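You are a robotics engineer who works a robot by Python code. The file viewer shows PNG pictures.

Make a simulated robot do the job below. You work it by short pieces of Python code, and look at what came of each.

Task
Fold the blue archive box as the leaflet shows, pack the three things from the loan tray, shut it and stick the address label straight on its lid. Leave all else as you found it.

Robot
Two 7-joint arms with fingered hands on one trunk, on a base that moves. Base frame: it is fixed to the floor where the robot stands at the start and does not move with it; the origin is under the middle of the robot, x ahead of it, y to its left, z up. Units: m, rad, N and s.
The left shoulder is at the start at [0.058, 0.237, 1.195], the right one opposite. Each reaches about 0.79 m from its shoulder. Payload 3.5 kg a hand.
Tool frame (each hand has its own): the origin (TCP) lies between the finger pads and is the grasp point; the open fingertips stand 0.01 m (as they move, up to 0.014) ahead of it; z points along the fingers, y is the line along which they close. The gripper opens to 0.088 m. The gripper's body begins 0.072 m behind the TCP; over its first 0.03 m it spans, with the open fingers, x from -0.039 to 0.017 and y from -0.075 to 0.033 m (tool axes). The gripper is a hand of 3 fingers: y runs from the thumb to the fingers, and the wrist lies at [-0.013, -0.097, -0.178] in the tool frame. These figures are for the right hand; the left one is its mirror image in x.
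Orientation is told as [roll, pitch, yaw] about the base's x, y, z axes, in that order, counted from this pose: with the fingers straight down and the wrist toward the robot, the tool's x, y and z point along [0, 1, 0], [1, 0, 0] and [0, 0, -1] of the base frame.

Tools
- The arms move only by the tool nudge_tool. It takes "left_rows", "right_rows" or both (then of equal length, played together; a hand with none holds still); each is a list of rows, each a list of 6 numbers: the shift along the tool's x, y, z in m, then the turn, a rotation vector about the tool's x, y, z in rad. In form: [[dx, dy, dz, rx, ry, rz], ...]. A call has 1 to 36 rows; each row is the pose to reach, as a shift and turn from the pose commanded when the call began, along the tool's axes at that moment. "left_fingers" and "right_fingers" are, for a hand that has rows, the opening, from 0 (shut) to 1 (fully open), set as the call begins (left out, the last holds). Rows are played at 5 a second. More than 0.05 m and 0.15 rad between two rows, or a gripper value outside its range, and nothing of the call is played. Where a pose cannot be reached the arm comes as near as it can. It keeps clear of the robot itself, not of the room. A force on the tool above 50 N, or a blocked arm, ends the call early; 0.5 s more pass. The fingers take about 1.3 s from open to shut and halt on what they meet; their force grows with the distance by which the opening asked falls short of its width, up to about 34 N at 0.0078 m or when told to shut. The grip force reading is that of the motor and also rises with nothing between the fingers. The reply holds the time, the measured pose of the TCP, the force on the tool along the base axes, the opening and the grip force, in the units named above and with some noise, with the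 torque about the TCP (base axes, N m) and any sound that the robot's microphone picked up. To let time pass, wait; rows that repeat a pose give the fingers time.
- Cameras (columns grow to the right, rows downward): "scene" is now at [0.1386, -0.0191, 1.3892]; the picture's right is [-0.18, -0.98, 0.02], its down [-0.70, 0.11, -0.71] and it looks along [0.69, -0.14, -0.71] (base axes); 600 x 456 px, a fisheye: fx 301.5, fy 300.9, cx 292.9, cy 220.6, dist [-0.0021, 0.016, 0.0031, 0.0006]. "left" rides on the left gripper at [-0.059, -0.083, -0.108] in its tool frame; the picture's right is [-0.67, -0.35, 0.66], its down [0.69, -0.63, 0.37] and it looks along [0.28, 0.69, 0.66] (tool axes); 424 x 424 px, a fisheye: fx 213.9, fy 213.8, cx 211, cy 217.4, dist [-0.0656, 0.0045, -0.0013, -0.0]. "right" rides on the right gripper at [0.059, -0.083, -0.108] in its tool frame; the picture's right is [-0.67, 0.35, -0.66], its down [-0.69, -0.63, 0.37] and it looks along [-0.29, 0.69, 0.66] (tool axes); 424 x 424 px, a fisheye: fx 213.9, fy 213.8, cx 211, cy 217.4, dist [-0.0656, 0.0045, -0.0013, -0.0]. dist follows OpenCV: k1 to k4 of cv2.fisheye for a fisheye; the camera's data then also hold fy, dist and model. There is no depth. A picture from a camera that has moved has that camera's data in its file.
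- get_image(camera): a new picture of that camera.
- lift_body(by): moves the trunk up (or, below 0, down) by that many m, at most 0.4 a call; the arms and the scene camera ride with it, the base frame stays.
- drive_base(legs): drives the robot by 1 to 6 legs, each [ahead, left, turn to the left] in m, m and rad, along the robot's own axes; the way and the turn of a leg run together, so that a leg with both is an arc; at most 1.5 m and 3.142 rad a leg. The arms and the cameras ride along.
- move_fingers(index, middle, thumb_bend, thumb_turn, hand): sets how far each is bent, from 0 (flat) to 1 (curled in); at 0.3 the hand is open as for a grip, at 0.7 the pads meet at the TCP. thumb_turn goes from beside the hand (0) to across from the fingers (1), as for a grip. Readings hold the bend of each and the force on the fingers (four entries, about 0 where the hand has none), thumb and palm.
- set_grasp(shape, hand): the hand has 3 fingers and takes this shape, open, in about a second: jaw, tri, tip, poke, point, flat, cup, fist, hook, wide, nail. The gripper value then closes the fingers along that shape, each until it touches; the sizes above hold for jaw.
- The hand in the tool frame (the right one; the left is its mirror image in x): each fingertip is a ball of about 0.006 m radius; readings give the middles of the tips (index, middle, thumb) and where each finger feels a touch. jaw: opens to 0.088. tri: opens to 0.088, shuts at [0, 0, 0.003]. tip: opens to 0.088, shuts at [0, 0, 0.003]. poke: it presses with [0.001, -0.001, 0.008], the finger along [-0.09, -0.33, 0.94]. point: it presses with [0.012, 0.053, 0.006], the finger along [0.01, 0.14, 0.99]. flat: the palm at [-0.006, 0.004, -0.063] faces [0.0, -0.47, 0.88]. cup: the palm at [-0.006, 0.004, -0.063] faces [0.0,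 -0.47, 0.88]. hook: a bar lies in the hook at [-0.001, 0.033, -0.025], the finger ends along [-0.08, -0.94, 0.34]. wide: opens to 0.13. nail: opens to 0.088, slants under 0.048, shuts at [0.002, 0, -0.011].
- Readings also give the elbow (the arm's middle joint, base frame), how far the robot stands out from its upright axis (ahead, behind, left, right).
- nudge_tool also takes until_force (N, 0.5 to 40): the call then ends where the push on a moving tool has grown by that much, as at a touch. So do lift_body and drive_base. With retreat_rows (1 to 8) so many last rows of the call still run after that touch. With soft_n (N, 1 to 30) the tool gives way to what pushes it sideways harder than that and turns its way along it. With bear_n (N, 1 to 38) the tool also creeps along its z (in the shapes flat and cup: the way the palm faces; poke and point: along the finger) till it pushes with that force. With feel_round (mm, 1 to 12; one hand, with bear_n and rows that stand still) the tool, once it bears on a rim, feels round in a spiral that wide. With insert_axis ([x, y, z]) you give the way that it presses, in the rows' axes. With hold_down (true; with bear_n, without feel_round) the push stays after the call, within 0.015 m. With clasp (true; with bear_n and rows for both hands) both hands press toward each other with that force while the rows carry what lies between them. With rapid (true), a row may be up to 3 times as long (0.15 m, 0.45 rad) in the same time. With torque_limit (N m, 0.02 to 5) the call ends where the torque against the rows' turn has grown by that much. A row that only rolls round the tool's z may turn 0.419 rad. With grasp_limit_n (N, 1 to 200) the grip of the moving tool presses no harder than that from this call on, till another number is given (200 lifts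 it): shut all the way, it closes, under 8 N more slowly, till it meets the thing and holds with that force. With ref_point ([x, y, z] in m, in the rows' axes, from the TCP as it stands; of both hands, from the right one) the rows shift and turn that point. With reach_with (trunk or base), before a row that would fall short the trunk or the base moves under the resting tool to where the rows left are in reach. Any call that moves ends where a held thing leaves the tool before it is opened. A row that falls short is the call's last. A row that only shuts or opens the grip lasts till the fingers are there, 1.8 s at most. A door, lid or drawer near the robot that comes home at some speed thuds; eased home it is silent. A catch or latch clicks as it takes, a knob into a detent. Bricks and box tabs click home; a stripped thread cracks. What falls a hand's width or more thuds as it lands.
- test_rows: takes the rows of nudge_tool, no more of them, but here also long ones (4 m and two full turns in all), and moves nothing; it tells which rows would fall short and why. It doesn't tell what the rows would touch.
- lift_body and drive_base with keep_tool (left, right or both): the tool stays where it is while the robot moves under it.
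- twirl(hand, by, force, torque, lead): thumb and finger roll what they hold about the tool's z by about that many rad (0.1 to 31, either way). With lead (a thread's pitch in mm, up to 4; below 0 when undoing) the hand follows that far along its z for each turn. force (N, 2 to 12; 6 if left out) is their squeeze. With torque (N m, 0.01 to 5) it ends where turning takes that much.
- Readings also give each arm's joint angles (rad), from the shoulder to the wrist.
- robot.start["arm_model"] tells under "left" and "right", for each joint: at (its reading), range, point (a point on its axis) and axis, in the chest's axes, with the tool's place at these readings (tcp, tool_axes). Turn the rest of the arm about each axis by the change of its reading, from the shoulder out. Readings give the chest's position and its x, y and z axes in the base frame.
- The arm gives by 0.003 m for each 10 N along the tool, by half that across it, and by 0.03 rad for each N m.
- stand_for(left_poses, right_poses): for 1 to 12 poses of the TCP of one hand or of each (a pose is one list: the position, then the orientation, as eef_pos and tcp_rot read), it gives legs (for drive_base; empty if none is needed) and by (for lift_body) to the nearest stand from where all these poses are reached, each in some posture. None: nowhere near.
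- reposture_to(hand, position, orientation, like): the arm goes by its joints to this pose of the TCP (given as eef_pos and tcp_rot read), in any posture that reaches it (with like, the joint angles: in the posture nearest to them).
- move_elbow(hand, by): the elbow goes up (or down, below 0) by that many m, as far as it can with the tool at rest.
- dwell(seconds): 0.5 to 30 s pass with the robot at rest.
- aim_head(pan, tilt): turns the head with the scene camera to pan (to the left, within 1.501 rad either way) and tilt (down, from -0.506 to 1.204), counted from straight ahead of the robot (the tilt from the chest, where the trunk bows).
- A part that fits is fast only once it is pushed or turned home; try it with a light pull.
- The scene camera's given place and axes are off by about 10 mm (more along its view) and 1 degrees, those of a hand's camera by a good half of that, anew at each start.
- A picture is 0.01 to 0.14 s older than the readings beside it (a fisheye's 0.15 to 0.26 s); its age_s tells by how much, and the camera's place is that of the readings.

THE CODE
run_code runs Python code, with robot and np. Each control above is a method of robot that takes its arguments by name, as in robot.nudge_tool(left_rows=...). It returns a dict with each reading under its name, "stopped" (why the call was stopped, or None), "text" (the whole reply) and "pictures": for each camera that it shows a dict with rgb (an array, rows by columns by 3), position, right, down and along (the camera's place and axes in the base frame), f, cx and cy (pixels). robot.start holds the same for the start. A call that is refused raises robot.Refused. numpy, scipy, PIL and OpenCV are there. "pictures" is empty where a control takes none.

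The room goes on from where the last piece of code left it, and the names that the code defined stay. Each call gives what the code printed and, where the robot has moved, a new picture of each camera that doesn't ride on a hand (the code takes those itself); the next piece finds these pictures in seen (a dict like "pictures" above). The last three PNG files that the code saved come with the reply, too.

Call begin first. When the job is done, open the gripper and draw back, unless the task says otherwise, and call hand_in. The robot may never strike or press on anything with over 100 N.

Request:
begin()

```text
The code runs in /workdir/runs/start0.
time: 0.0
left_eef_pos: [0.5348, 0.1659, 1.1027]
left_tcp_rot: [0.002, 0.0, 0.001]
left_ft_force: [0.7, 0.2, -0.3]
left_moment: [0.01, -0.01, 0.01]
left_width: 0.0878
left_grasp_force: 0.1
left_shape: jaw
left_bend: [0.3, 0.3, 0.3, 0.97]
left_finger forces: [0.0, 0.0, 0.0, 0.1, 0.0, 0.0]
left_fingertips: [[-0.0053, 0.0492, 0.0028], [0.0088, 0.0503, 0.003], [-0.001, -0.05, 0.0012]]
left_joint angles: [1.126, -0.267, 0.442, 1.888, 0.712, -2.765, 0.922]
left_elbow: [0.29, 0.1194, 1.038]
right_eef_pos: [0.4644, -0.3313, 1.1601]
right_tcp_rot: [0.003, 0.002, -0.001]
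right_ft_force: [0.5, 0.6, -0.1]
right_moment: [-0.01, 0.01, 0.0]
right_width: 0.0878
right_grasp_force: 0.1
right_shape: jaw
right_bend: [0.3, 0.3, 0.3, 0.97]
right_finger forces: [0.1, 0.1, 0.0, 0.0, 0.0, 0.0]
right_fingertips: [[0.0047, 0.049, 0.0026], [-0.0098, 0.0502, 0.0026], [-0.0004, -0.0493, 0.001]]
right_joint angles: [0.953, 1.504, -0.318, 2.039, 1.962, -1.834, 1.333]
right_elbow: [0.1708, -0.5169, 1.2227]
trunk travel left (down, up): [-0.265, 0.19]
robot x, y, heading: [0.0001, -0.0011, 0.001]
stands out: [0.599, 0.23, 0.317, 0.588]
chest position: [0.0021, -0.0006, 1.1882]
chest axes: [[0.9951, 0.0001, -0.0993], [0.0, 1.0, 0.0014], [0.0993, -0.0014, 0.9951]]
head pan, tilt: [-0.178, 0.688]
at 0 s; pictures: scene
```

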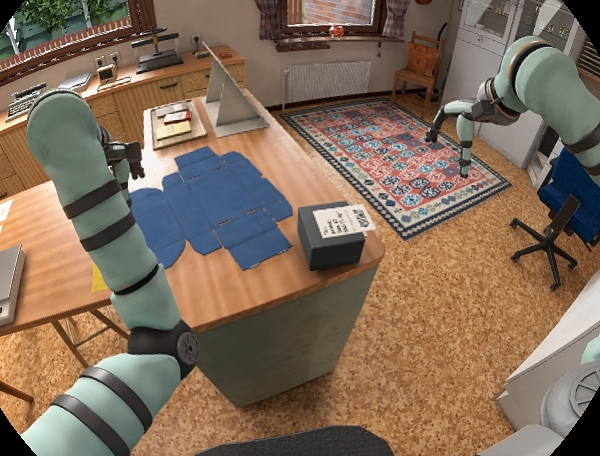

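```python
from PIL import Image
import cv2, json
print(robot.start.keys())
print(robot.start['arm_model'])
p=robot.start['pictures']['scene']
print({k:v for k,v in p.items() if k!='rgb'})
def save(p,name,s=2,crop=None):
    a=p['rgb'] if isinstance(p,dict) else p
    if crop is not None: a=a[crop[1]:crop[3],crop[0]:crop[2]]
    im=Image.fromarray(np.asarray(a).astype(np.uint8)); im=im.resize((int(im.width*s),int(im.height*s)),Image.LANCZOS); im.save(name)
save(p,'s.png',2)
r=robot.get_image(camera='left'); print(r.keys()); save(r['pictures']['left'],'l.png')
r=robot.get_image(camera='right'); save(r['pictures']['right'],'r.png')
print([m for m in dir(robot) if not m.startswith('_')])
import time
```

```text
dict_keys(['stopped', 'text', 'time', 'left_eef_pos', 'left_tcp_rot', 'left_ft_force', 'left_moment', 'left_width', 'left_grasp_force', 'left_shape', 'left_bend', 'left_finger forces', 'left_fingertips', 'left_joint angles', 'left_elbow', 'right_eef_pos', 'right_tcp_rot', 'right_ft_force', 'right_moment', 'right_width', 'right_grasp_force', 'right_shape', 'right_bend', 'right_finger forces', 'right_fingertips', 'right_joint angles', 'right_elbow', 'trunk travel left (down, up)', 'robot x, y, heading', 'stands out', 'chest position', 'chest axes', 'head pan, tilt', 'pictures', 'arm_model'])
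{'left': {'at': [1.12521, -0.26704, 0.44087, 1.88897, 0.71297, -2.7653, 0.92153], 'range': [[-1.15192, 2.96706], [-0.40143, 2.56563], [-2.56563, 2.56563], [0.03491, 2.51327], [-2.86234, 2.86234], [-2.86234, 2.86234], [-3.00197, 3.00197]], 'point': [[0.0366, 0.1747, 0.0007], [0.0546, 0.2387, 0.0115], [0.1235, 0.202, -0.034], [0.3013, 0.1202, -0.1172], [0.3575, 0.1334, -0.0405], [0.4208, 0.1826, 0.1365], [0.4582, 0.1826, 0.0962]], 'axis': [[0.0007, -0.9558, -0.2942], [0.4286, -0.2655, 0.8636], [-0.7625, 0.4065, 0.5034], [-0.2555, -0.9039, 0.343], [-0.3261, -0.2534, -0.9108], [-0.8459, -0.5237, -0.1006], [-0.6793, 0.0012, 0.7339]], 'slides': [False, False, False, False, False, False, False], 'tcp': [0.5352, 0.1697, -0.0306], 'tool_axes': [[0.0, 1.0, -0.0016], [0.9949, 0.0002, 0.1008], [0.1008, -0.0016, -0.9949]]}, 'right': {'at': [0.9526, 1.50395, -0.31835, 2.03802, 1.96158, -1.83417, 1.3343], 'range': [[-1.15192, 2.96706], [-0.40143, 2.56563], [-2.56563, 2.56563], [0.03491, 2.51327], [-2.86234, 2.86234], [-2.86234, 2.86234], [-3.00197, 3.00197]], 'point': [[0.0366, -0.1713, 0.0012], [0.0528, -0.2362, 0.0093], [0.0792, -0.3224, 0.0165], [0.1634, -0.515, 0.049], [0.2335, -0.4732, 0.0995], [0.3445, -0.34, 0.1874], [0.3818, -0.3401, 0.147]], 'axis': [[-0.001, -0.9549, 0.2969], [-0.5774, -0.2418, -0.7798], [0.292, -0.9531, 0.0794], [-0.5434, -0.097, 0.8339], [0.5712, 0.6852, 0.4519], [0.9575, -0.2033, 0.2048], [0.679, -0.0017, -0.7341]], 'slides': [False, False, False, False, False, False, False], 'tcp': [0.4588, -0.3276, 0.0202], 'tool_axes': [[0.0007, 1.0, -0.0016], [0.9949, -0.0005, 0.1005], [0.1005, -0.0017, -0.9949]]}}
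{'position': array([ 0.1386, -0.0191,  1.3892]), 'right': array([-0.1755, -0.9844,  0.0161]), 'down': array([-0.6983,  0.1129, -0.7069]), 'along': array([ 0.694 , -0.1353, -0.7071]), 'f': 301.5, 'cx': 292.9, 'cy': 220.6, 'fy': 300.9, 'dist': array([-0.0021,  0.016 ,  0.0031,  0.0006]), 'model': 'fisheye', 'age_s': 0.192}
dict_keys(['stopped', 'text', 'taken', 'pictures'])
['Refused', 'start']
at 0 s; pictures: s.png, l.png, r.png
```

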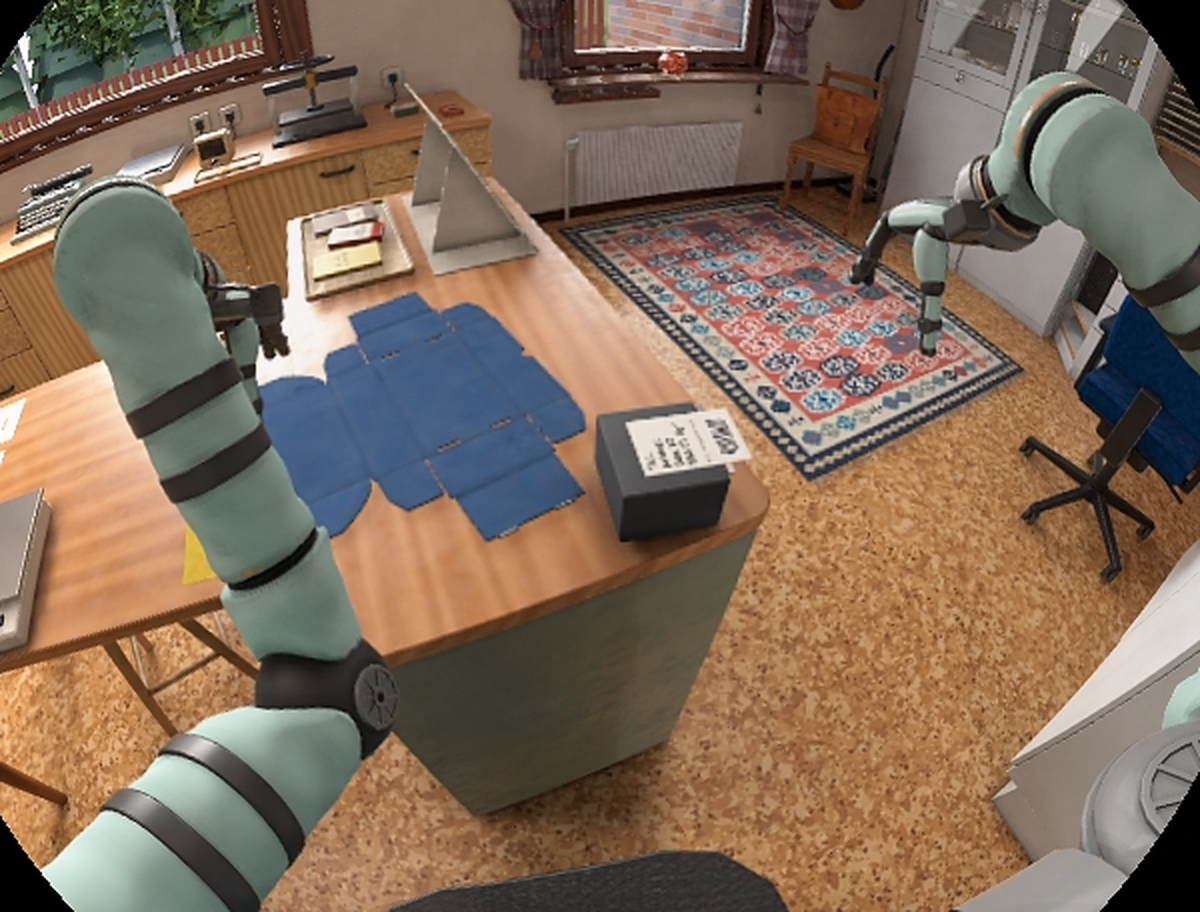

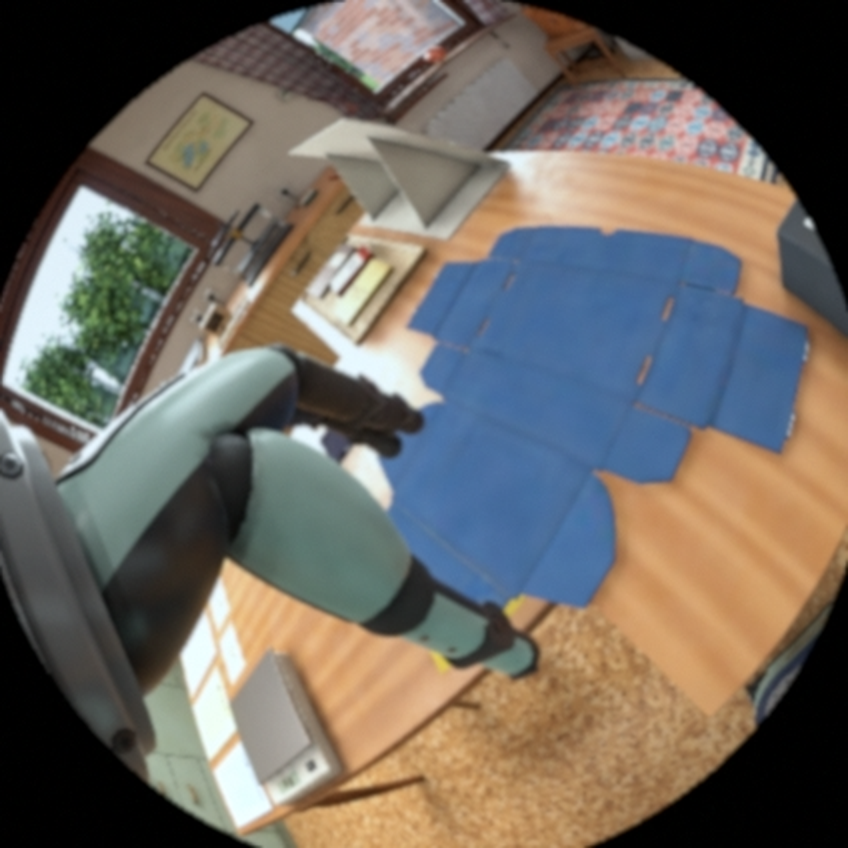

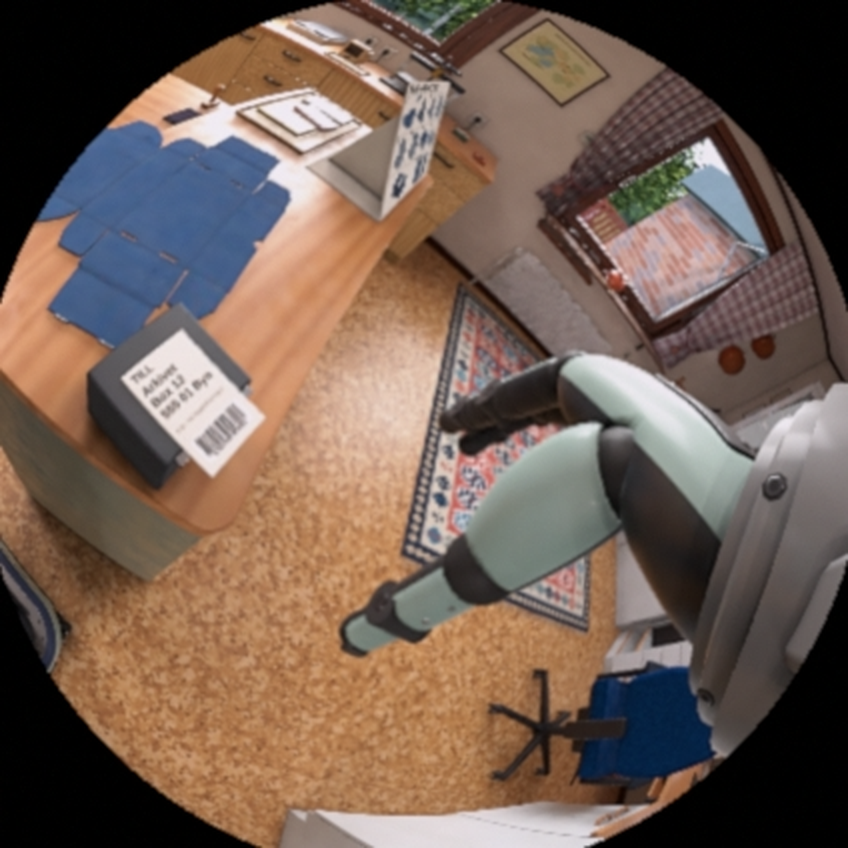

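```python
src = r'''
import numpy as np, cv2, time
from PIL import Image, ImageDraw
from scipy.spatial.transform import Rotation as Rot
np.set_printoptions(precision=4, suppress=True, linewidth=160)
R0=np.array([[0,1,0],[1,0,0],[0,0,-1.]]).T
def rpy2R(rpy): return Rot.from_euler('xyz',rpy).as_matrix()@R0
def R2rpy(R): return Rot.from_matrix(R@R0.T).as_euler('xyz')
def save(p,name,s=2,crop=None):
    a=p['rgb'] if isinstance(p,dict) else p
    if crop is not None: a=a[crop[1]:crop[3],crop[0]:crop[2]]
    im=Image.fromarray(np.asarray(a).astype(np.uint8)); im=im.resize((int(im.width*s),int(im.height*s)),Image.LANCZOS); im.save(name)
def camR(p):
    M=np.array([p['right'],p['down'],p['along']],float).T
    u,s,vt=np.linalg.svd(M); return u@vt
def ray(p,u,v):
    x=(u-p['cx'])/p['f']; y=(v-p['cy'])/p['fy']; td=np.hypot(x,y); k=p['dist']; t=td
    for i in range(20):
        f=t*(1+k[0]*t**2+k[1]*t**4+k[2]*t**6+k[3]*t**8)-td
        t-=f/(1+3*k[0]*t**2+5*k[1]*t**4+7*k[2]*t**6+9*k[3]*t**8)
    d=np.array([x/td*np.sin(t),y/td*np.sin(t),np.cos(t)]) if td>1e-9 else np.array([0,0,1.])
    return camR(p)@d
def proj(p,P):
    P=np.asarray(P,float); q=(P-np.asarray(p['position']))@camR(p)
    r=np.hypot(q[...,0],q[...,1])+1e-12; t=np.arctan2(r,q[...,2]); k=p['dist']
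    td=t*(1+k[0]*t**2+k[1]*t**4+k[2]*t**6+k[3]*t**8)
    return np.stack([p['cx']+p['f']*td*q[...,0]/r,p['cy']+p['fy']*td*q[...,1]/r],-1)
def onz(p,u,v,z):
    d=ray(p,u,v); o=np.asarray(p['position']); return o+d*(z-o[2])/d[2]
def tri(obs):
    A=np.zeros((3,3)); b=np.zeros(3); L=[]
    for p,u,v in obs:
        d=ray(p,u,v); o=np.asarray(p['position']); M=np.eye(3)-np.outer(d,d); A+=M; b+=M@o; L.append((M,o))
    X=np.linalg.solve(A,b); return X,np.array([np.linalg.norm(M@(X-o)) for M,o in L])
def remap(p,P):
    uv=proj(p,P).astype(np.float32)
    return cv2.remap(np.asarray(p['rgb']).astype(np.uint8),uv[...,0],uv[...,1],cv2.INTER_CUBIC)
def look(p,target,fov=40,n=800,up=(0,0,1)):
    o=np.asarray(p['position']); a=np.asarray(target,float)-o; a/=np.linalg.norm(a)
    r=np.cross(a,up); r/=np.linalg.norm(r); d=np.cross(a,r); h=np.tan(np.radians(fov/2))
    g=np.linspace(-h,h,n); U,V=np.meshgrid(g,g)
    return remap(p,o+a+U[...,None]*r+V[...,None]*d)
def pic(c): return robot.get_image(camera=c)['pictures'][c]
'''
open('h1.py','w').write(src); exec(src)
S0=robot.start['pictures']['scene']; L0=pic('left'); R0p=pic('right')
for nm,s,l,r in [('flap corner near L',(487,541),(781,452),(50,313)),('flap corner near R',(584,492),(808,327),(108,346)),('far flap L',(349,316),(408,327),(231,136)),('far flap R',(416,293),(443,263),(279,160))]:
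    print(nm,tri([(S0,s[0]/2-.25,s[1]/2-.25),(L0,l[0]/2-.25,l[1]/2-.25),(R0p,r[0]/2-.25,r[1]/2-.25)]))
print('leaflet top',tri([(S0,405/2,85/2),(L0,290/2,153/2),(R0p,449/2,82/2)]))
save(look(R0p,onz(R0p,207,75,0.95),30),'r.png',1)
```

```text
flap corner near L (array([0.5098, 0.0021, 0.879 ]), array([0.0089, 0.008 , 0.0081]))
flap corner near R (array([ 0.5401, -0.098 ,  0.9034]), array([0.0021, 0.0006, 0.0019]))
far flap L (array([0.9969, 0.2015, 0.869 ]), array([0.0163, 0.0121, 0.0049]))
far flap R (array([1.0359, 0.0893, 0.8755]), array([0.0148, 0.0099, 0.0063]))
leaflet top (array([1.5177, 0.1001, 1.1384]), array([0.0287, 0.0181, 0.012 ]))
at 0 s; pictures: r.png
```

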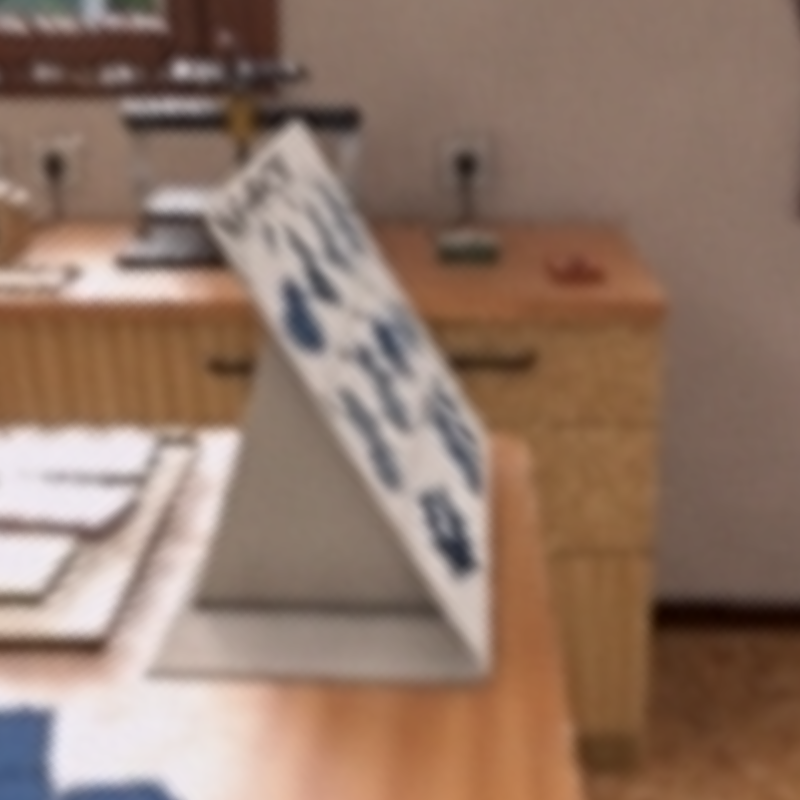

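```python
src=r'''
def ortho(p,z,xr,yr,res=0.002,grid=0.1):
    # image: up=+x, left=+y
    xs=np.arange(xr[1],xr[0],-res); ys=np.arange(yr[1],yr[0],-res)
    Y,X=np.meshgrid(ys,xs); im=remap(p,np.stack([X,Y,np.full_like(X,z)],-1)).copy()
    if grid:
        for x in np.arange(np.ceil(xr[0]/grid)*grid,xr[1],grid):
            i=int(round((xr[1]-x)/res)); cv2.line(im,(0,i),(im.shape[1],i),(255,255,0),1); cv2.putText(im,'%.2f'%x,(2,i-2),0,0.4,(255,255,255),1)
        for y in np.arange(np.ceil(yr[0]/grid)*grid,yr[1],grid):
            j=int(round((yr[1]-y)/res)); cv2.line(im,(j,0),(j,im.shape[0]),(255,255,0),1); cv2.putText(im,'%.2f'%y,(j+2,12),0,0.4,(255,255,255),1)
    return im
'''
open('h2.py','w').write(src); exec(src)
save(np.hstack([ortho(S0,0.885,(0.2,1.8),(-0.5,0.7)),ortho(R0p,0.885,(0.2,1.8),(-0.5,0.7))]),'o.png',1)
r=robot.aim_head(pan=-1.0,tilt=0.7); save(r['pictures']['scene'],'a.png',1.5)
r=robot.aim_head(pan=-1.5,tilt=1.0); save(r['pictures']['scene'],'b.png',1.5)
r=robot.aim_head(pan=0.9,tilt=0.7)
```

```text
Traceback (most recent call last):
  File "code3", line 16, in <module>
    r=robot.aim_head(pan=-1.0,tilt=0.7); save(r['pictures']['scene'],'a.png',1.5)
                                              ~~~~~~~~~~~~~^^^^^^^^^
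KeyError: 'scene'
at 2 s; pictures: scene, o.png
```

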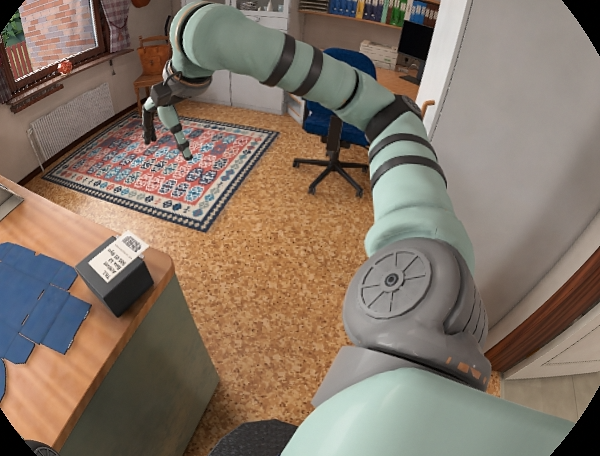

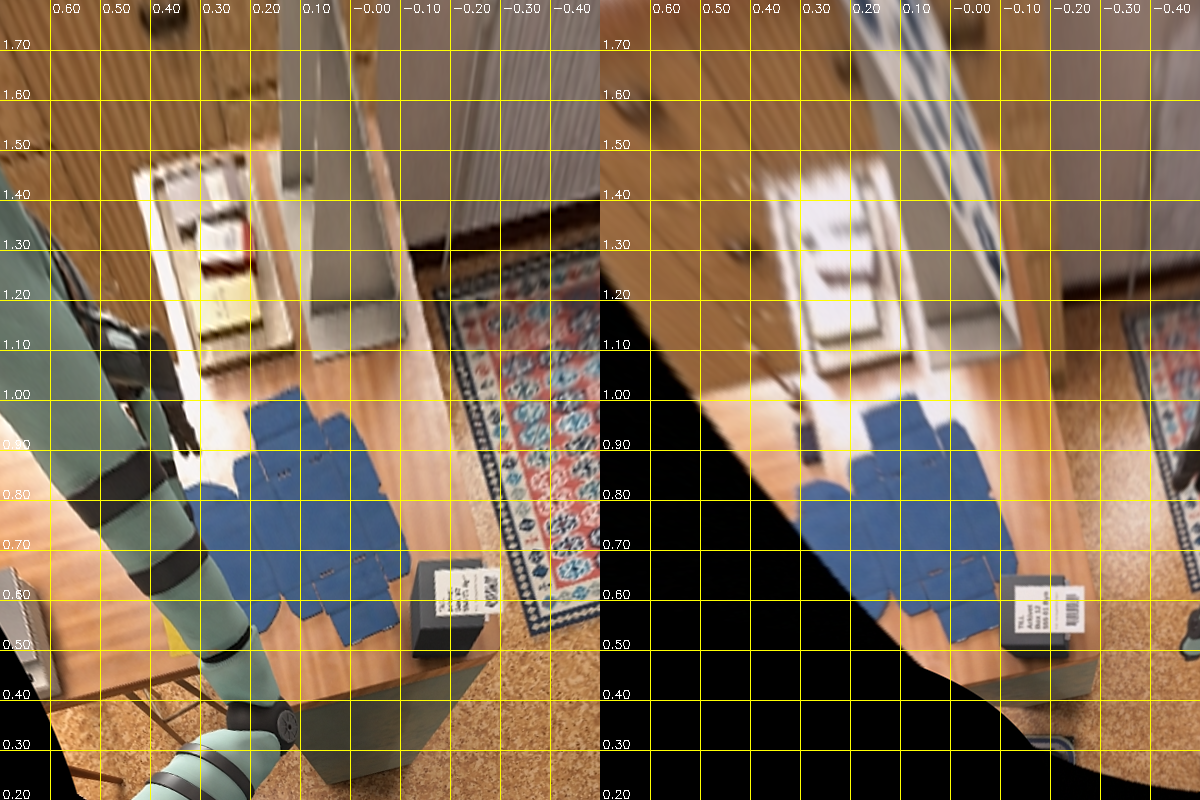

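```python
S1=pic('scene')
r=robot.aim_head(pan=-0.6,tilt=1.2); print(r['pictures'].keys()); S2=pic('scene')
r=robot.aim_head(pan=0.8,tilt=0.8); S3=pic('scene')
save(np.hstack([ortho(S0,0,(-0.6,2.6),(-2.2,0.8),0.005,0.5),ortho(S1,0,(-0.6,2.6),(-2.2,0.8),0.005,0.5)]),'o.png',1)
save(S2,'a.png',1.5)
```

```text
dict_keys([])
at 5 s; pictures: scene, o.png, a.png
```

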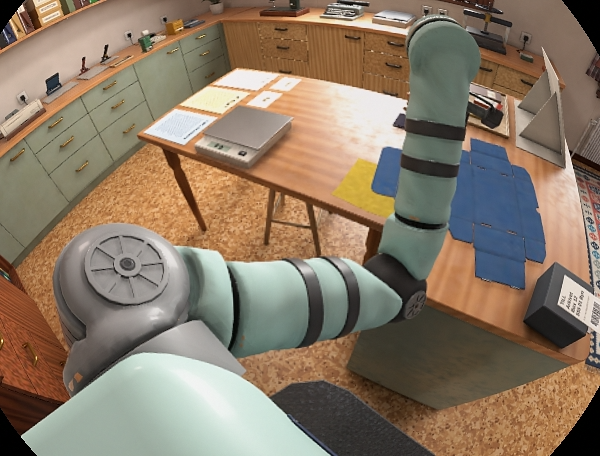

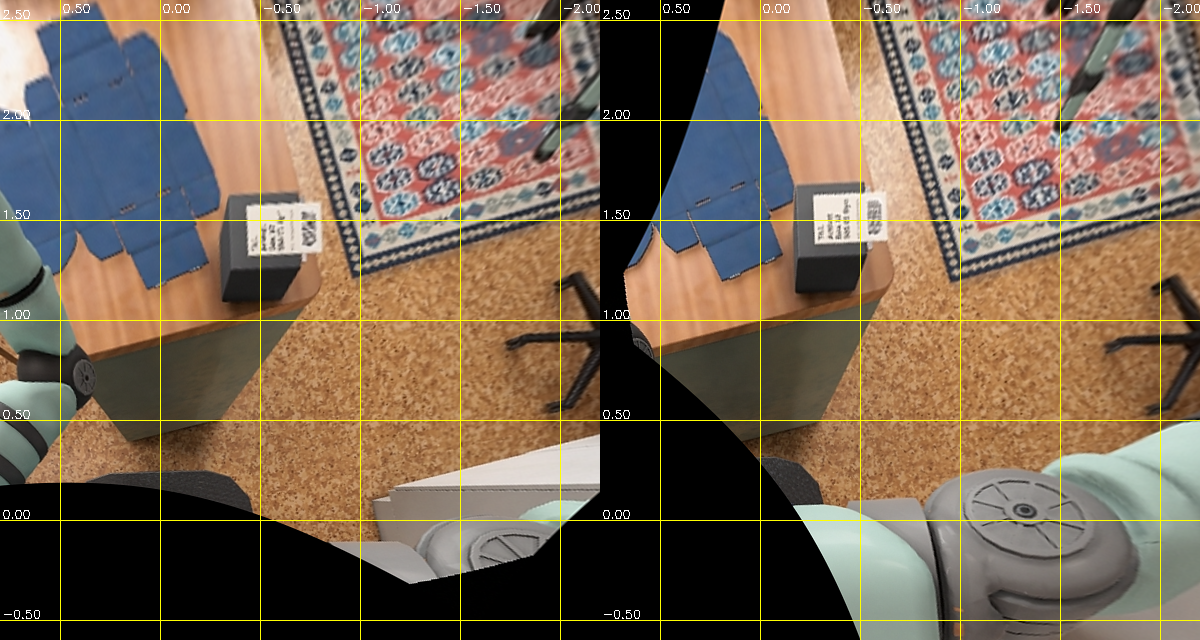

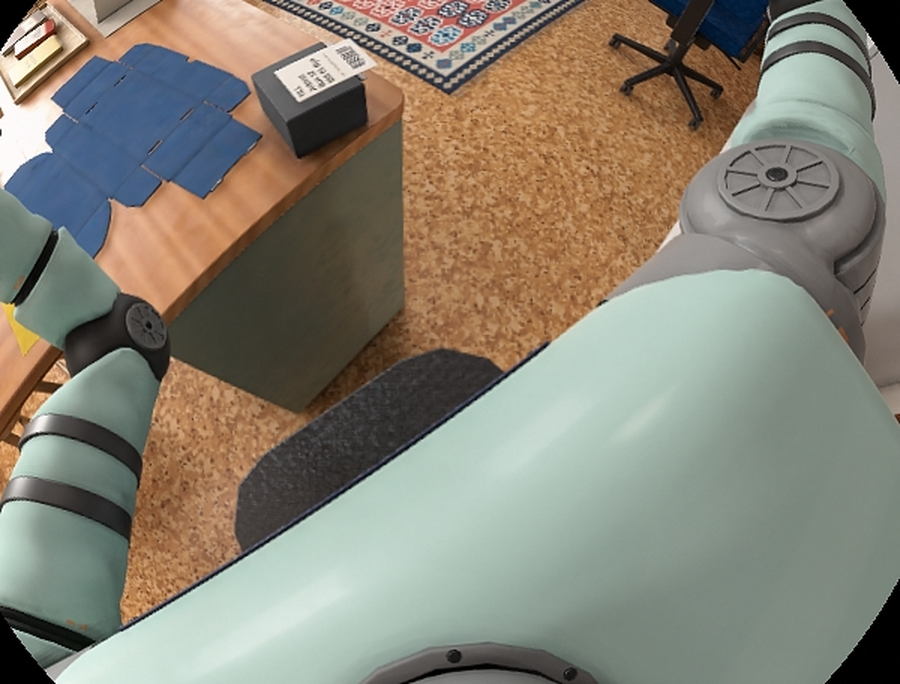

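```python
src=r'''
ST={}
def upd(r):
    for k,v in r.items():
        if k not in('pictures',): ST[k]=v
    return r
def pose(h):
    return np.array(ST[h+'_eef_pos'],float), rpy2R(ST[h+'_tcp_rot'])
def base(): return np.array(ST['robot x, y, heading'],float)
def leg(a,b):
    # arc leg from base pose a to base pose b (x,y,heading)
    d=np.array(b[:2])-np.array(a[:2]); th=(b[2]-a[2]+np.pi)%(2*np.pi)-np.pi
    ang=a[2]+th/2; c,s=np.cos(ang),np.sin(ang); k=1 if abs(th)<1e-6 else (th/2)/np.sin(th/2)
    return [float((c*d[0]+s*d[1])*k),float((-s*d[0]+c*d[1])*k),float(th)]
'''
open('h3.py','w').write(src); exec(src)
print(onz(S1,492,378,0),onz(S1,600,345,0),onz(S0,497,400,0),onz(S2,403/1.5,312/1.5,0),onz(S2,300/1.5,410/1.5,0),onz(S2,402/1.5,100/1.5,0.885), onz(S3,70,420,0),onz(S3,40,330,0))
for uv in [(237,490),(270,450),(410,355),(445,350),(490,362)]:
    print([onz(S2,uv[0]/1.5,uv[1]/1.5,z) for z in (0.2,0.3)])
r=upd(robot.lift_body(by=0.13)); print(r['text'])
r=upd(robot.aim_head(pan=-1.3,tilt=0.9))
```

```text
[-0.7461 -1.007   0.    ] [-1.7368 -1.6642  0.    ] [ 0.092  -1.0673  0.    ] [ 0.4954 -0.2637  0.    ] [0.406  0.1715 0.    ] [ 0.5021 -0.2844  0.885 ] [-0.8765  0.8607  0.    ] [-0.8705  1.5151  0.    ]
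[array([0.2696, 0.4036, 0.2   ]), array([0.254 , 0.3654, 0.3   ])]
[array([0.3125, 0.2658, 0.2   ]), array([0.2932, 0.2395, 0.3   ])]
[array([ 0.3255, -0.1807,  0.2   ]), array([ 0.305 , -0.1682,  0.3   ])]
[array([ 0.2861, -0.265 ,  0.2   ]), array([ 0.269 , -0.2452,  0.3   ])]
[array([ 0.1932, -0.3457,  0.2   ]), array([ 0.1842, -0.3189,  0.3   ])]
time: 7.0
left_eef_pos: [0.5349, 0.1672, 1.2329]
left_tcp_rot: [0.002, -0.002, 0.002]
left_ft_force: [-0.6, -0.1, 0.1]
left_moment: [-0.02, 0.02, 0.01]
left_width: 0.0878
left_grasp_force: 0.0
left_shape: jaw
left_bend: [0.3, 0.3, 0.3, 0.97]
left_finger forces: [0.0, 0.1, 0.0, 0.0, 0.0, 0.1]
left_fingertips: [[-0.0053, 0.0492, 0.0028], [0.0088, 0.0503, 0.003], [-0.001, -0.05, 0.0012]]
left_joint angles: [0.97, -0.005, 0.175, 1.766, 1.079, -2.756, 1.25]
left_elbow: [0.2842, 0.1975, 1.1706]
right_eef_pos: [0.4641, -0.3311, 1.2892]
right_tcp_rot: [-0.001, 0.002, -0.001]
right_ft_force: [0.8, -0.2, 0.8]
right_moment: [0.0, 0.0, 0.01]
right_width: 0.0879
right_grasp_force: 0.0
right_shape: jaw
right_bend: [0.3, 0.3, 0.3, 0.97]
right_finger forces: [0.0, 0.1, 0.0, 0.1, 0.0, 0.0]
right_fingertips: [[0.0047, 0.049, 0.0026], [-0.0098, 0.0502, 0.0026], [-0.0004, -0.0493, 0.001]]
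right_joint angles: [1.126, 1.527, -0.688, 1.96, 1.892, -1.639, 1.239]
right_elbow: [0.1477, -0.5099, 1.3841]
trunk travel left (down, up): [-0.395, 0.06]
robot x, y, heading: [0.0001, -0.0011, 0.001]
stands out: [0.599, 0.23, 0.307, 0.578]
chest position: [-0.0234, -0.001, 1.3221]
chest axes: [[0.9999, 0.0, -0.0124], [0.0, 1.0, 0.001], [0.0124, -0.001, 0.9999]]
head pan, tilt: [0.801, 0.799]
at 9 s; pictures: scene
```

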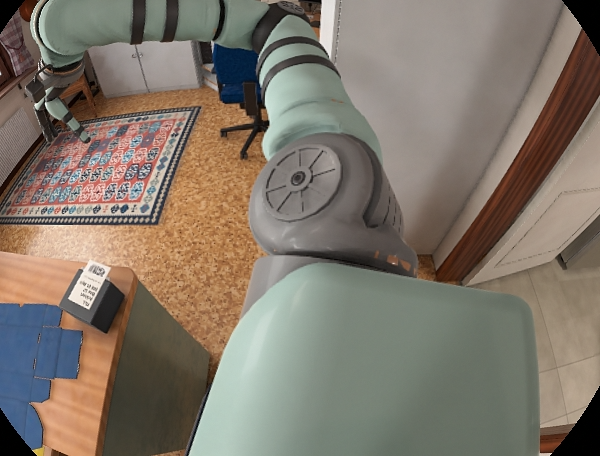

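```python
e1=np.array([np.cos(.265),np.sin(.265)]); e2=np.array([-e1[1],e1[0]])
def rectpts(c,a,b,n=60): return np.vstack([c+np.outer(np.linspace(0,1,n),a),c+np.outer(np.linspace(0,1,n),b)])
desk=rectpts(np.array([0.5,-0.29]),e1*1.1,e2*1.2); cab=rectpts(np.array([0.1,-1.07]),-e1*0.7,-e2*1.0)
def clear(b,pts):
    c,s=np.cos(b[2]),np.sin(b[2]); q=(pts-np.array(b[:2]))@np.array([[c,-s],[s,c]])
    dx=np.maximum(np.abs(q[:,0]-0.035)-(0.265-0.07),0); dy=np.maximum(np.abs(q[:,1])-(0.31-0.07),0)
    return (np.hypot(dx,dy)-0.07).min()
path=[(0,0,0),(-0.03,-0.25,0.15),(0.06,-0.52,0.6),(0.32,-0.74,1.15),(0.65,-0.78,1.7),(0.95,-0.68,1.836)]
for a,b in zip(path,path[1:]):
    print([(round(clear(np.array(a)+(np.array(b)-a)*t,desk),2),round(clear(np.array(a)+(np.array(b)-a)*t,cab),2)) for t in (0.25,0.5,0.75,1)])
robot.aim_head(pan=-0.6,tilt=0.9)
r=upd(robot.drive_base(legs=[leg(path[0],path[1]),leg(path[1],path[2])])); print(r['stopped'],base())
```

```text
[(np.float64(0.08), np.float64(0.7)), (np.float64(0.11), np.float64(0.64)), (np.float64(0.14), np.float64(0.58)), (np.float64(0.18), np.float64(0.52))]
[(np.float64(0.2), np.float64(0.44)), (np.float64(0.19), np.float64(0.36)), (np.float64(0.18), np.float64(0.27)), (np.float64(0.19), np.float64(0.19))]
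[(np.float64(0.17), np.float64(0.15)), (np.float64(0.16), np.float64(0.17)), (np.float64(0.16), np.float64(0.18)), (np.float64(0.18), np.float64(0.16))]
[(np.float64(0.17), np.float64(0.16)), (np.float64(0.17), np.float64(0.15)), (np.float64(0.18), np.float64(0.2)), (np.float64(0.21), np.float64(0.28))]
[(np.float64(0.2), np.float64(0.36)), (np.float64(0.19), np.float64(0.44)), (np.float64(0.19), np.float64(0.53)), (np.float64(0.19), np.float64(0.61))]
None [ 0.0534 -0.5165  0.572 ]
at 15 s; pictures: scene
```

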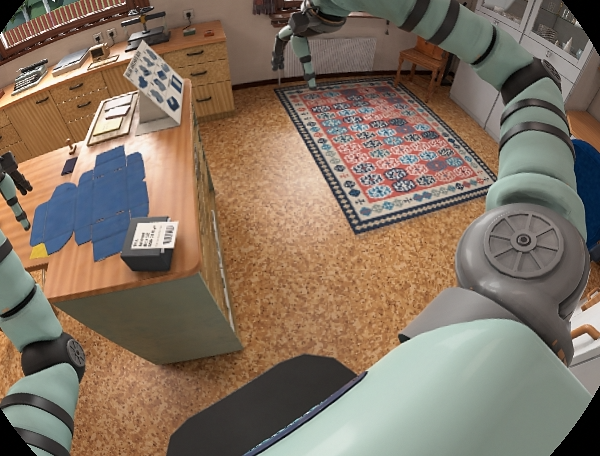

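```python
S4=seen['scene']
r=upd(robot.drive_base(legs=[leg(base(),path[3]),leg(path[3],path[4])])); print(r['stopped'],base())
r=upd(robot.drive_base(legs=[leg(base(),(1.0,-0.70,1.836))])); print(r['stopped'],base())
r=upd(robot.aim_head(pan=-0.1,tilt=0.7)); S5=pic('scene'); save(S5,'a.png',2)
```

```text
None [ 0.6346 -0.7783  1.688 ]
None [ 1.0047 -0.699   1.838 ]
at 23 s; pictures: scene, a.png
```

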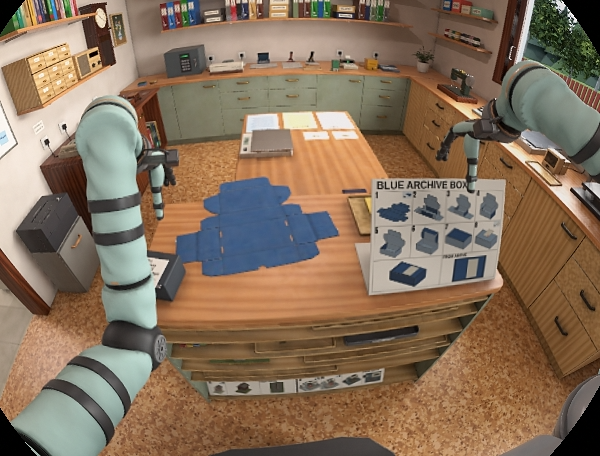

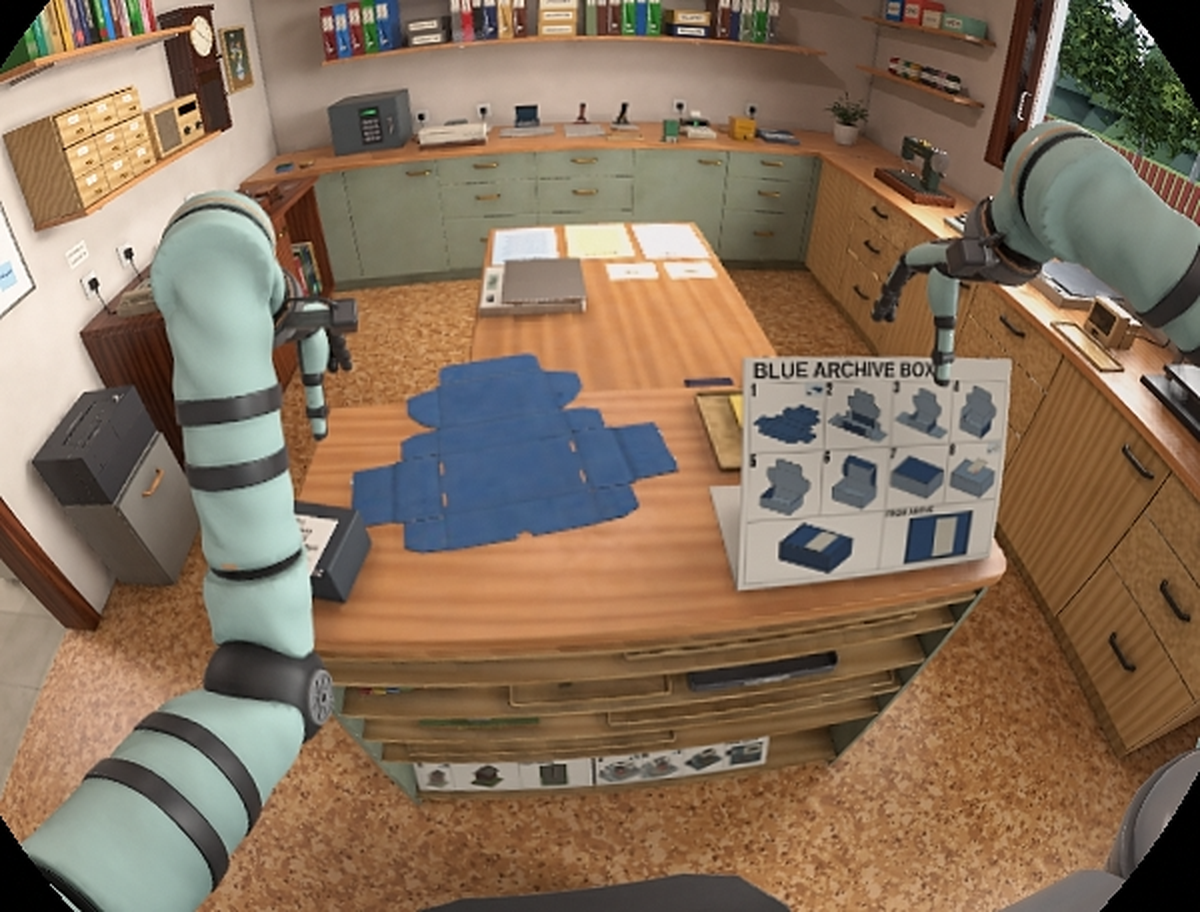

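```python
src=r'''
from scipy.spatial.transform import Slerp
CMD={}
def sync(h=None):
    for k in ([h] if h else ['left','right']): CMD[k]=pose(k)
def interp(a,b,n):
    rv=Rot.from_matrix(a[1].T@b[1]).as_rotvec()
    return [(a[0]+(b[0]-a[0])*t, a[1]@Rot.from_rotvec(rv*t).as_matrix()) for t in np.arange(1,n+1)/n]
def nsteps(a,b,ds,dr):
    return max(1,int(np.ceil(np.linalg.norm(b[0]-a[0])/ds-1e-6)),int(np.ceil(Rot.from_matrix(a[1].T@b[1]).magnitude()/dr-1e-6)))
def torows(c,ps):
    return [[float(x) for x in np.r_[c[1].T@(p-c[0]),Rot.from_matrix(c[1].T@R).as_rotvec()]] for p,R in ps]
def expand(way,ds,dr):
    # way: dict hand-> list of (p,R) (same length); returns dict of dense lists
    hs=list(way); cur={h:CMD[h] for h in hs}; out={h:[] for h in hs}
    for i in range(len(way[hs[0]])):
        tg={}
        for h in hs:
            p,R=way[h][i]; tg[h]=(cur[h][0] if p is None else np.array(p,float),cur[h][1] if R is None else R)
        n=max(nsteps(cur[h],tg[h],ds,dr) for h in hs)
        for h in hs: out[h]+=interp(cur[h],tg[h],n); cur[h]=tg[h]
    return out
def go(left=None,right=None,ds=0.035,dr=0.13,lf=None,rf=None,hold=0,quiet=False,**kw):
    way={}
    for h,w in (('left',left),('right',right)):
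        if w is not None: way[h]=[w] if isinstance(w,tuple) else list(w)
    D=expand(way,ds,dr)
    for h in D: D[h]+= [D[h][-1]]*hold
    n=len(next(iter(D.values()))); i=0
    while i<n:
        j=min(n,i+36)
        # keep rotation vectors below pi
        while j>i+1 and any(Rot.from_matrix(CMD[h][1].T@D[h][k][1]).magnitude()>2.4 for h in D for k in range(i,j)): j-=1
        a={h+'_rows':torows(CMD[h],D[h][i:j]) for h in D}
        if lf is not None: a['left_fingers']=lf
        if rf is not None: a['right_fingers']=rf
        r=upd(robot.nudge_tool(**a,**kw)); bad=bool(r['stopped'])
        for h in D:
            tgt=D[h][j-1]; m=pose(h); err=np.linalg.norm(m[0]-tgt[0]); er=Rot.from_matrix(m[1].T@tgt[1]).magnitude()
            if r['stopped'] or 'bear_n' in kw or 'soft_n' in kw: CMD[h]=m
            elif err>0.012 or er>0.08: CMD[h]=m; bad=True; print('OFF',h,round(err,4),round(er,3))
            else: CMD[h]=tgt
        if bad:
            if not quiet: print('STOP:',r['stopped'],'|',extra(r))
            break
        i=j
    return r
KEYS=None
def extra(r):
    ks=['time','left_','right_','trunk travel','robot x','stands out','chest','head pan']
    return ' / '.join(l for l in r['text'].split('\n') if not any(l.startswith(k) for k in ks))
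def test(h,way,ds=0.3,dr=0.5):
    D=expand({h:[way] if isinstance(way,tuple) else way},ds,dr)
    return robot.test_rows(**{h+'_rows':torows(CMD[h],D[h])})['text']
CAM={'left':(np.array([-0.059,-0.083,-0.108]),np.array([[-0.67,-0.35,0.66],[0.69,-0.63,0.37],[0.28,0.69,0.66]]).T),
     'right':(np.array([0.059,-0.083,-0.108]),np.array([[-0.67,0.35,-0.66],[-0.69,-0.63,0.37],[-0.29,0.69,0.66]]).T)}
def Rz(a): return Rot.from_euler('z',a).as_matrix()
def Rx(a): return Rot.from_euler('x',a).as_matrix()
def Ry(a): return Rot.from_euler('y',a).as_matrix()
def plane_view(p,o,a,b,ra,rb,res):
    A,B=np.meshgrid(np.arange(ra[0],ra[1],res),np.arange(rb[1],rb[0],-res))
    return remap(p,np.asarray(o)+A[...,None]*np.asarray(a)+B[...,None]*np.asarray(b))
'''
open('h4.py','w').write(src); exec(src); sync()
bl=onz(S5,738/2,590/2,0.885); br=onz(S5,990/2,557/2,0.885); print(bl,br)
tl,e=tri([(S5,743/2,359/2),(S4,123,72)]); print(tl,e)
tr,e=tri([(S5,1010/2,359/2),(S4,142,40)]); print(tr,e)
print(pose('right'),pose('left'))
```

```text
[ 1.1114 -0.13    0.885 ] [ 1.5268 -0.0332  0.885 ]
[1.076  0.0288 1.1502] [0.0101 0.0101]
[1.5056 0.1379 1.1412] [0.0037 0.0037]
(array([ 1.1995, -0.1642,  1.2898]), array([[-0.964 , -0.266 ,  0.0015],
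       [-0.266 ,  0.964 , -0.0017],
       [-0.001 , -0.002 , -1.    ]])) (array([ 0.7001, -0.2281,  1.2326]), array([[-0.9637, -0.2669, -0.0022],
       [-0.2669,  0.9637,  0.0004],
       [ 0.002 ,  0.001 , -1.    ]]))
at 23 s; pictures: none, as the robot has not moved
```

```python
LO=np.array([1.1114,-0.13,0.887]); La=np.array([0.4154,0.0968,0]); La/=np.linalg.norm(La); Lb=np.array([-La[1],La[0],0])*0.5+np.array([0,0,0.866]); Ln=np.cross(La,Lb)
save(plane_view(S5,LO,La,Lb,(-0.02,0.45),(-0.02,0.33),0.0004),'a.png',1)
def campose(h,cpos,R): return (np.array(cpos)-R@CAM[h][0],R)
Rr=rpy2R([0,0,1.80-0.15])
c=LO+La*0.12+Lb*0.17+Ln*0.22
T=campose('right',c,Rr); print(T[0],Ln, (T[0]+Rr@np.array([0,0.06,0.01])-LO)@Ln)
print(test('right',[(np.array([1.28,-0.27,1.28]),Rr),T]))
```

```text
[ 1.3045 -0.1181  1.0362] [ 0.1965 -0.8434  0.5   ] 0.04616027121437173
every row is in reach
right fingertips at the last pose, as now bent (base frame): [[1.294, -0.071, 1.036], [1.308, -0.069, 1.035], [1.307, -0.169, 1.037]]
at 23 s; pictures: scene, a.png
```

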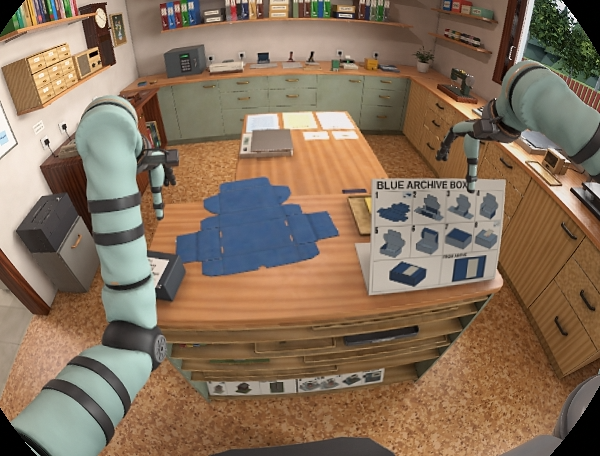

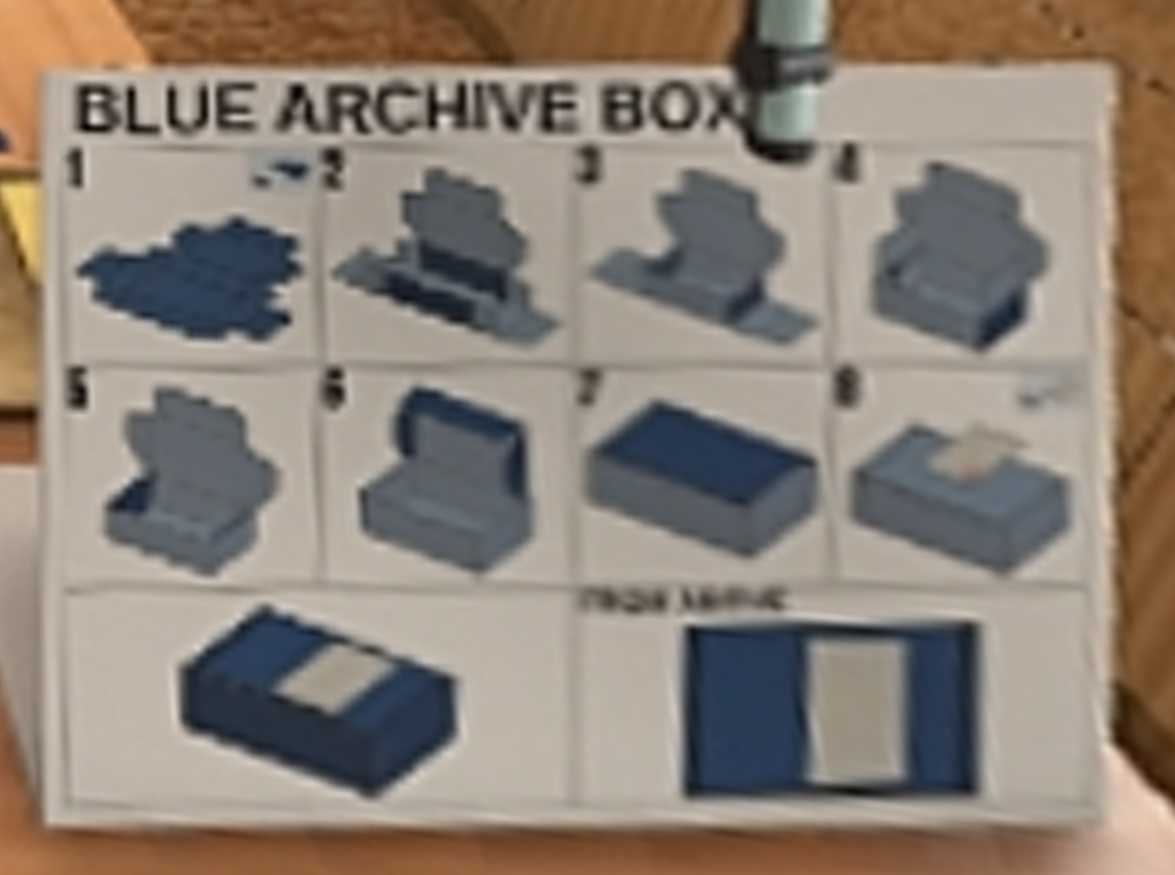

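```python
r=upd(robot.set_grasp(shape='fist',hand='right'))
Rr=rpy2R([0,0,1.65])
c=LO+La*0.20+Lb*0.20+Ln*0.21
T=campose('right',c,Rr)
r=go(right=[(np.array([1.33,-0.24,1.28]),Rr),T]); time.sleep(0.3)
P1=pic('right'); save(P1,'b.png',2); save(plane_view(P1,LO,La,Lb,(-0.02,0.45),(-0.02,0.33),0.0004),'a.png',1)
print(r['right_ft_force'])
```

```text
[0.4, 0.3, 0.8]
at 29 s; pictures: scene, b.png, a.png
```

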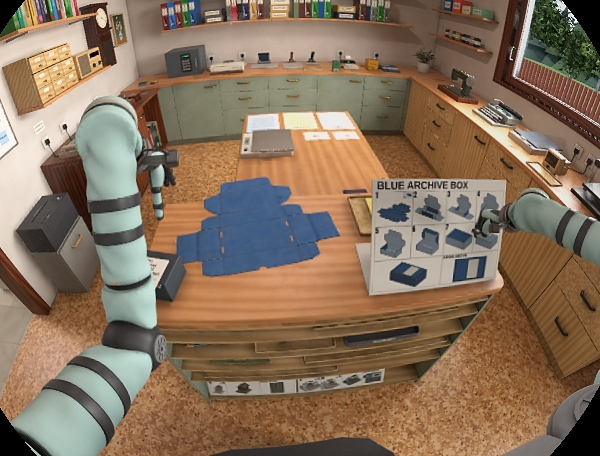

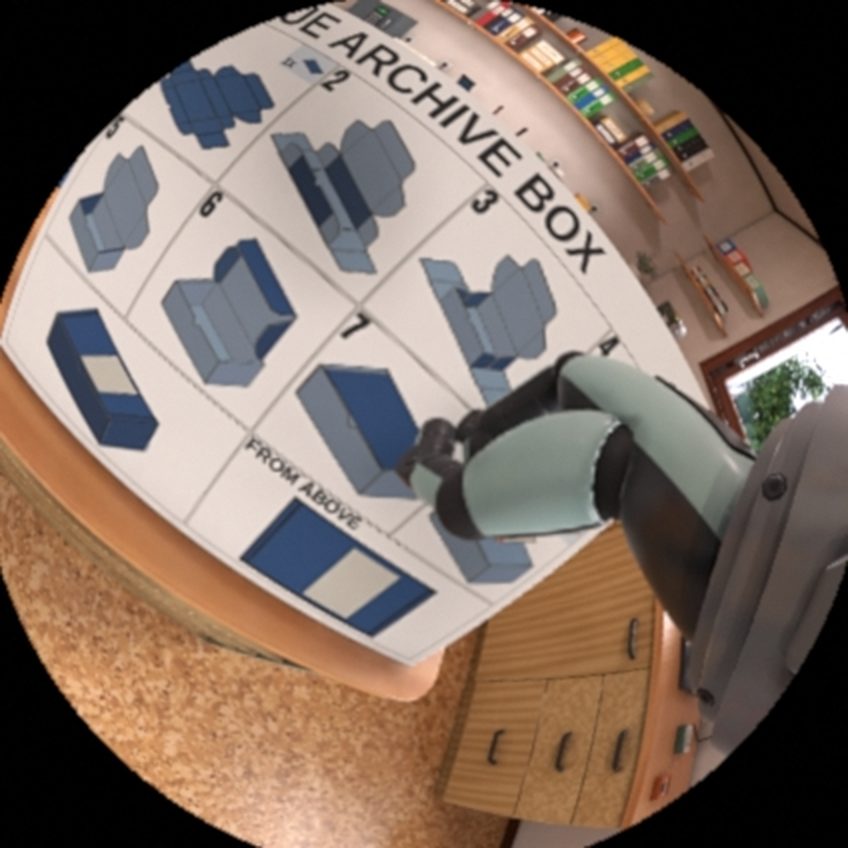

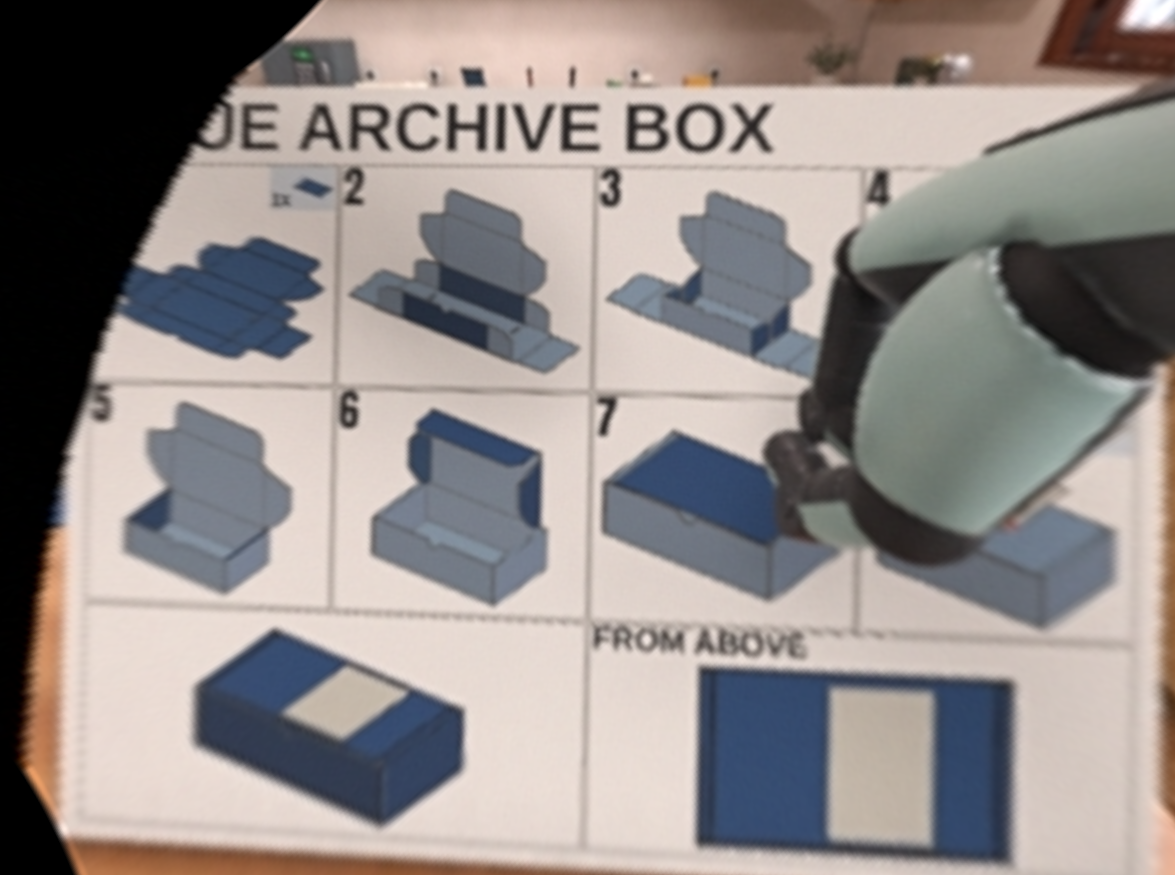

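```python
c=LO+La*0.34+Lb*0.18+Ln*0.185
r=go(right=campose('right',c,Rr)); time.sleep(0.3)
P2=pic('right'); save(plane_view(P2,LO,La,Lb,(0.19,0.44),(-0.02,0.28),0.0003),'a.png',1)
c=LO+La*0.10+Lb*0.18+Ln*0.185
r=go(right=campose('right',c,Rr)); time.sleep(0.3)
P3=pic('right'); save(plane_view(P3,LO,La,Lb,(-0.01,0.24),(-0.02,0.28),0.0003),'b.png',1)
print(r['right_ft_force'])
```

```text
[-0.8, 0.5, 0.3]
at 33 s; pictures: scene, a.png, b.png
```

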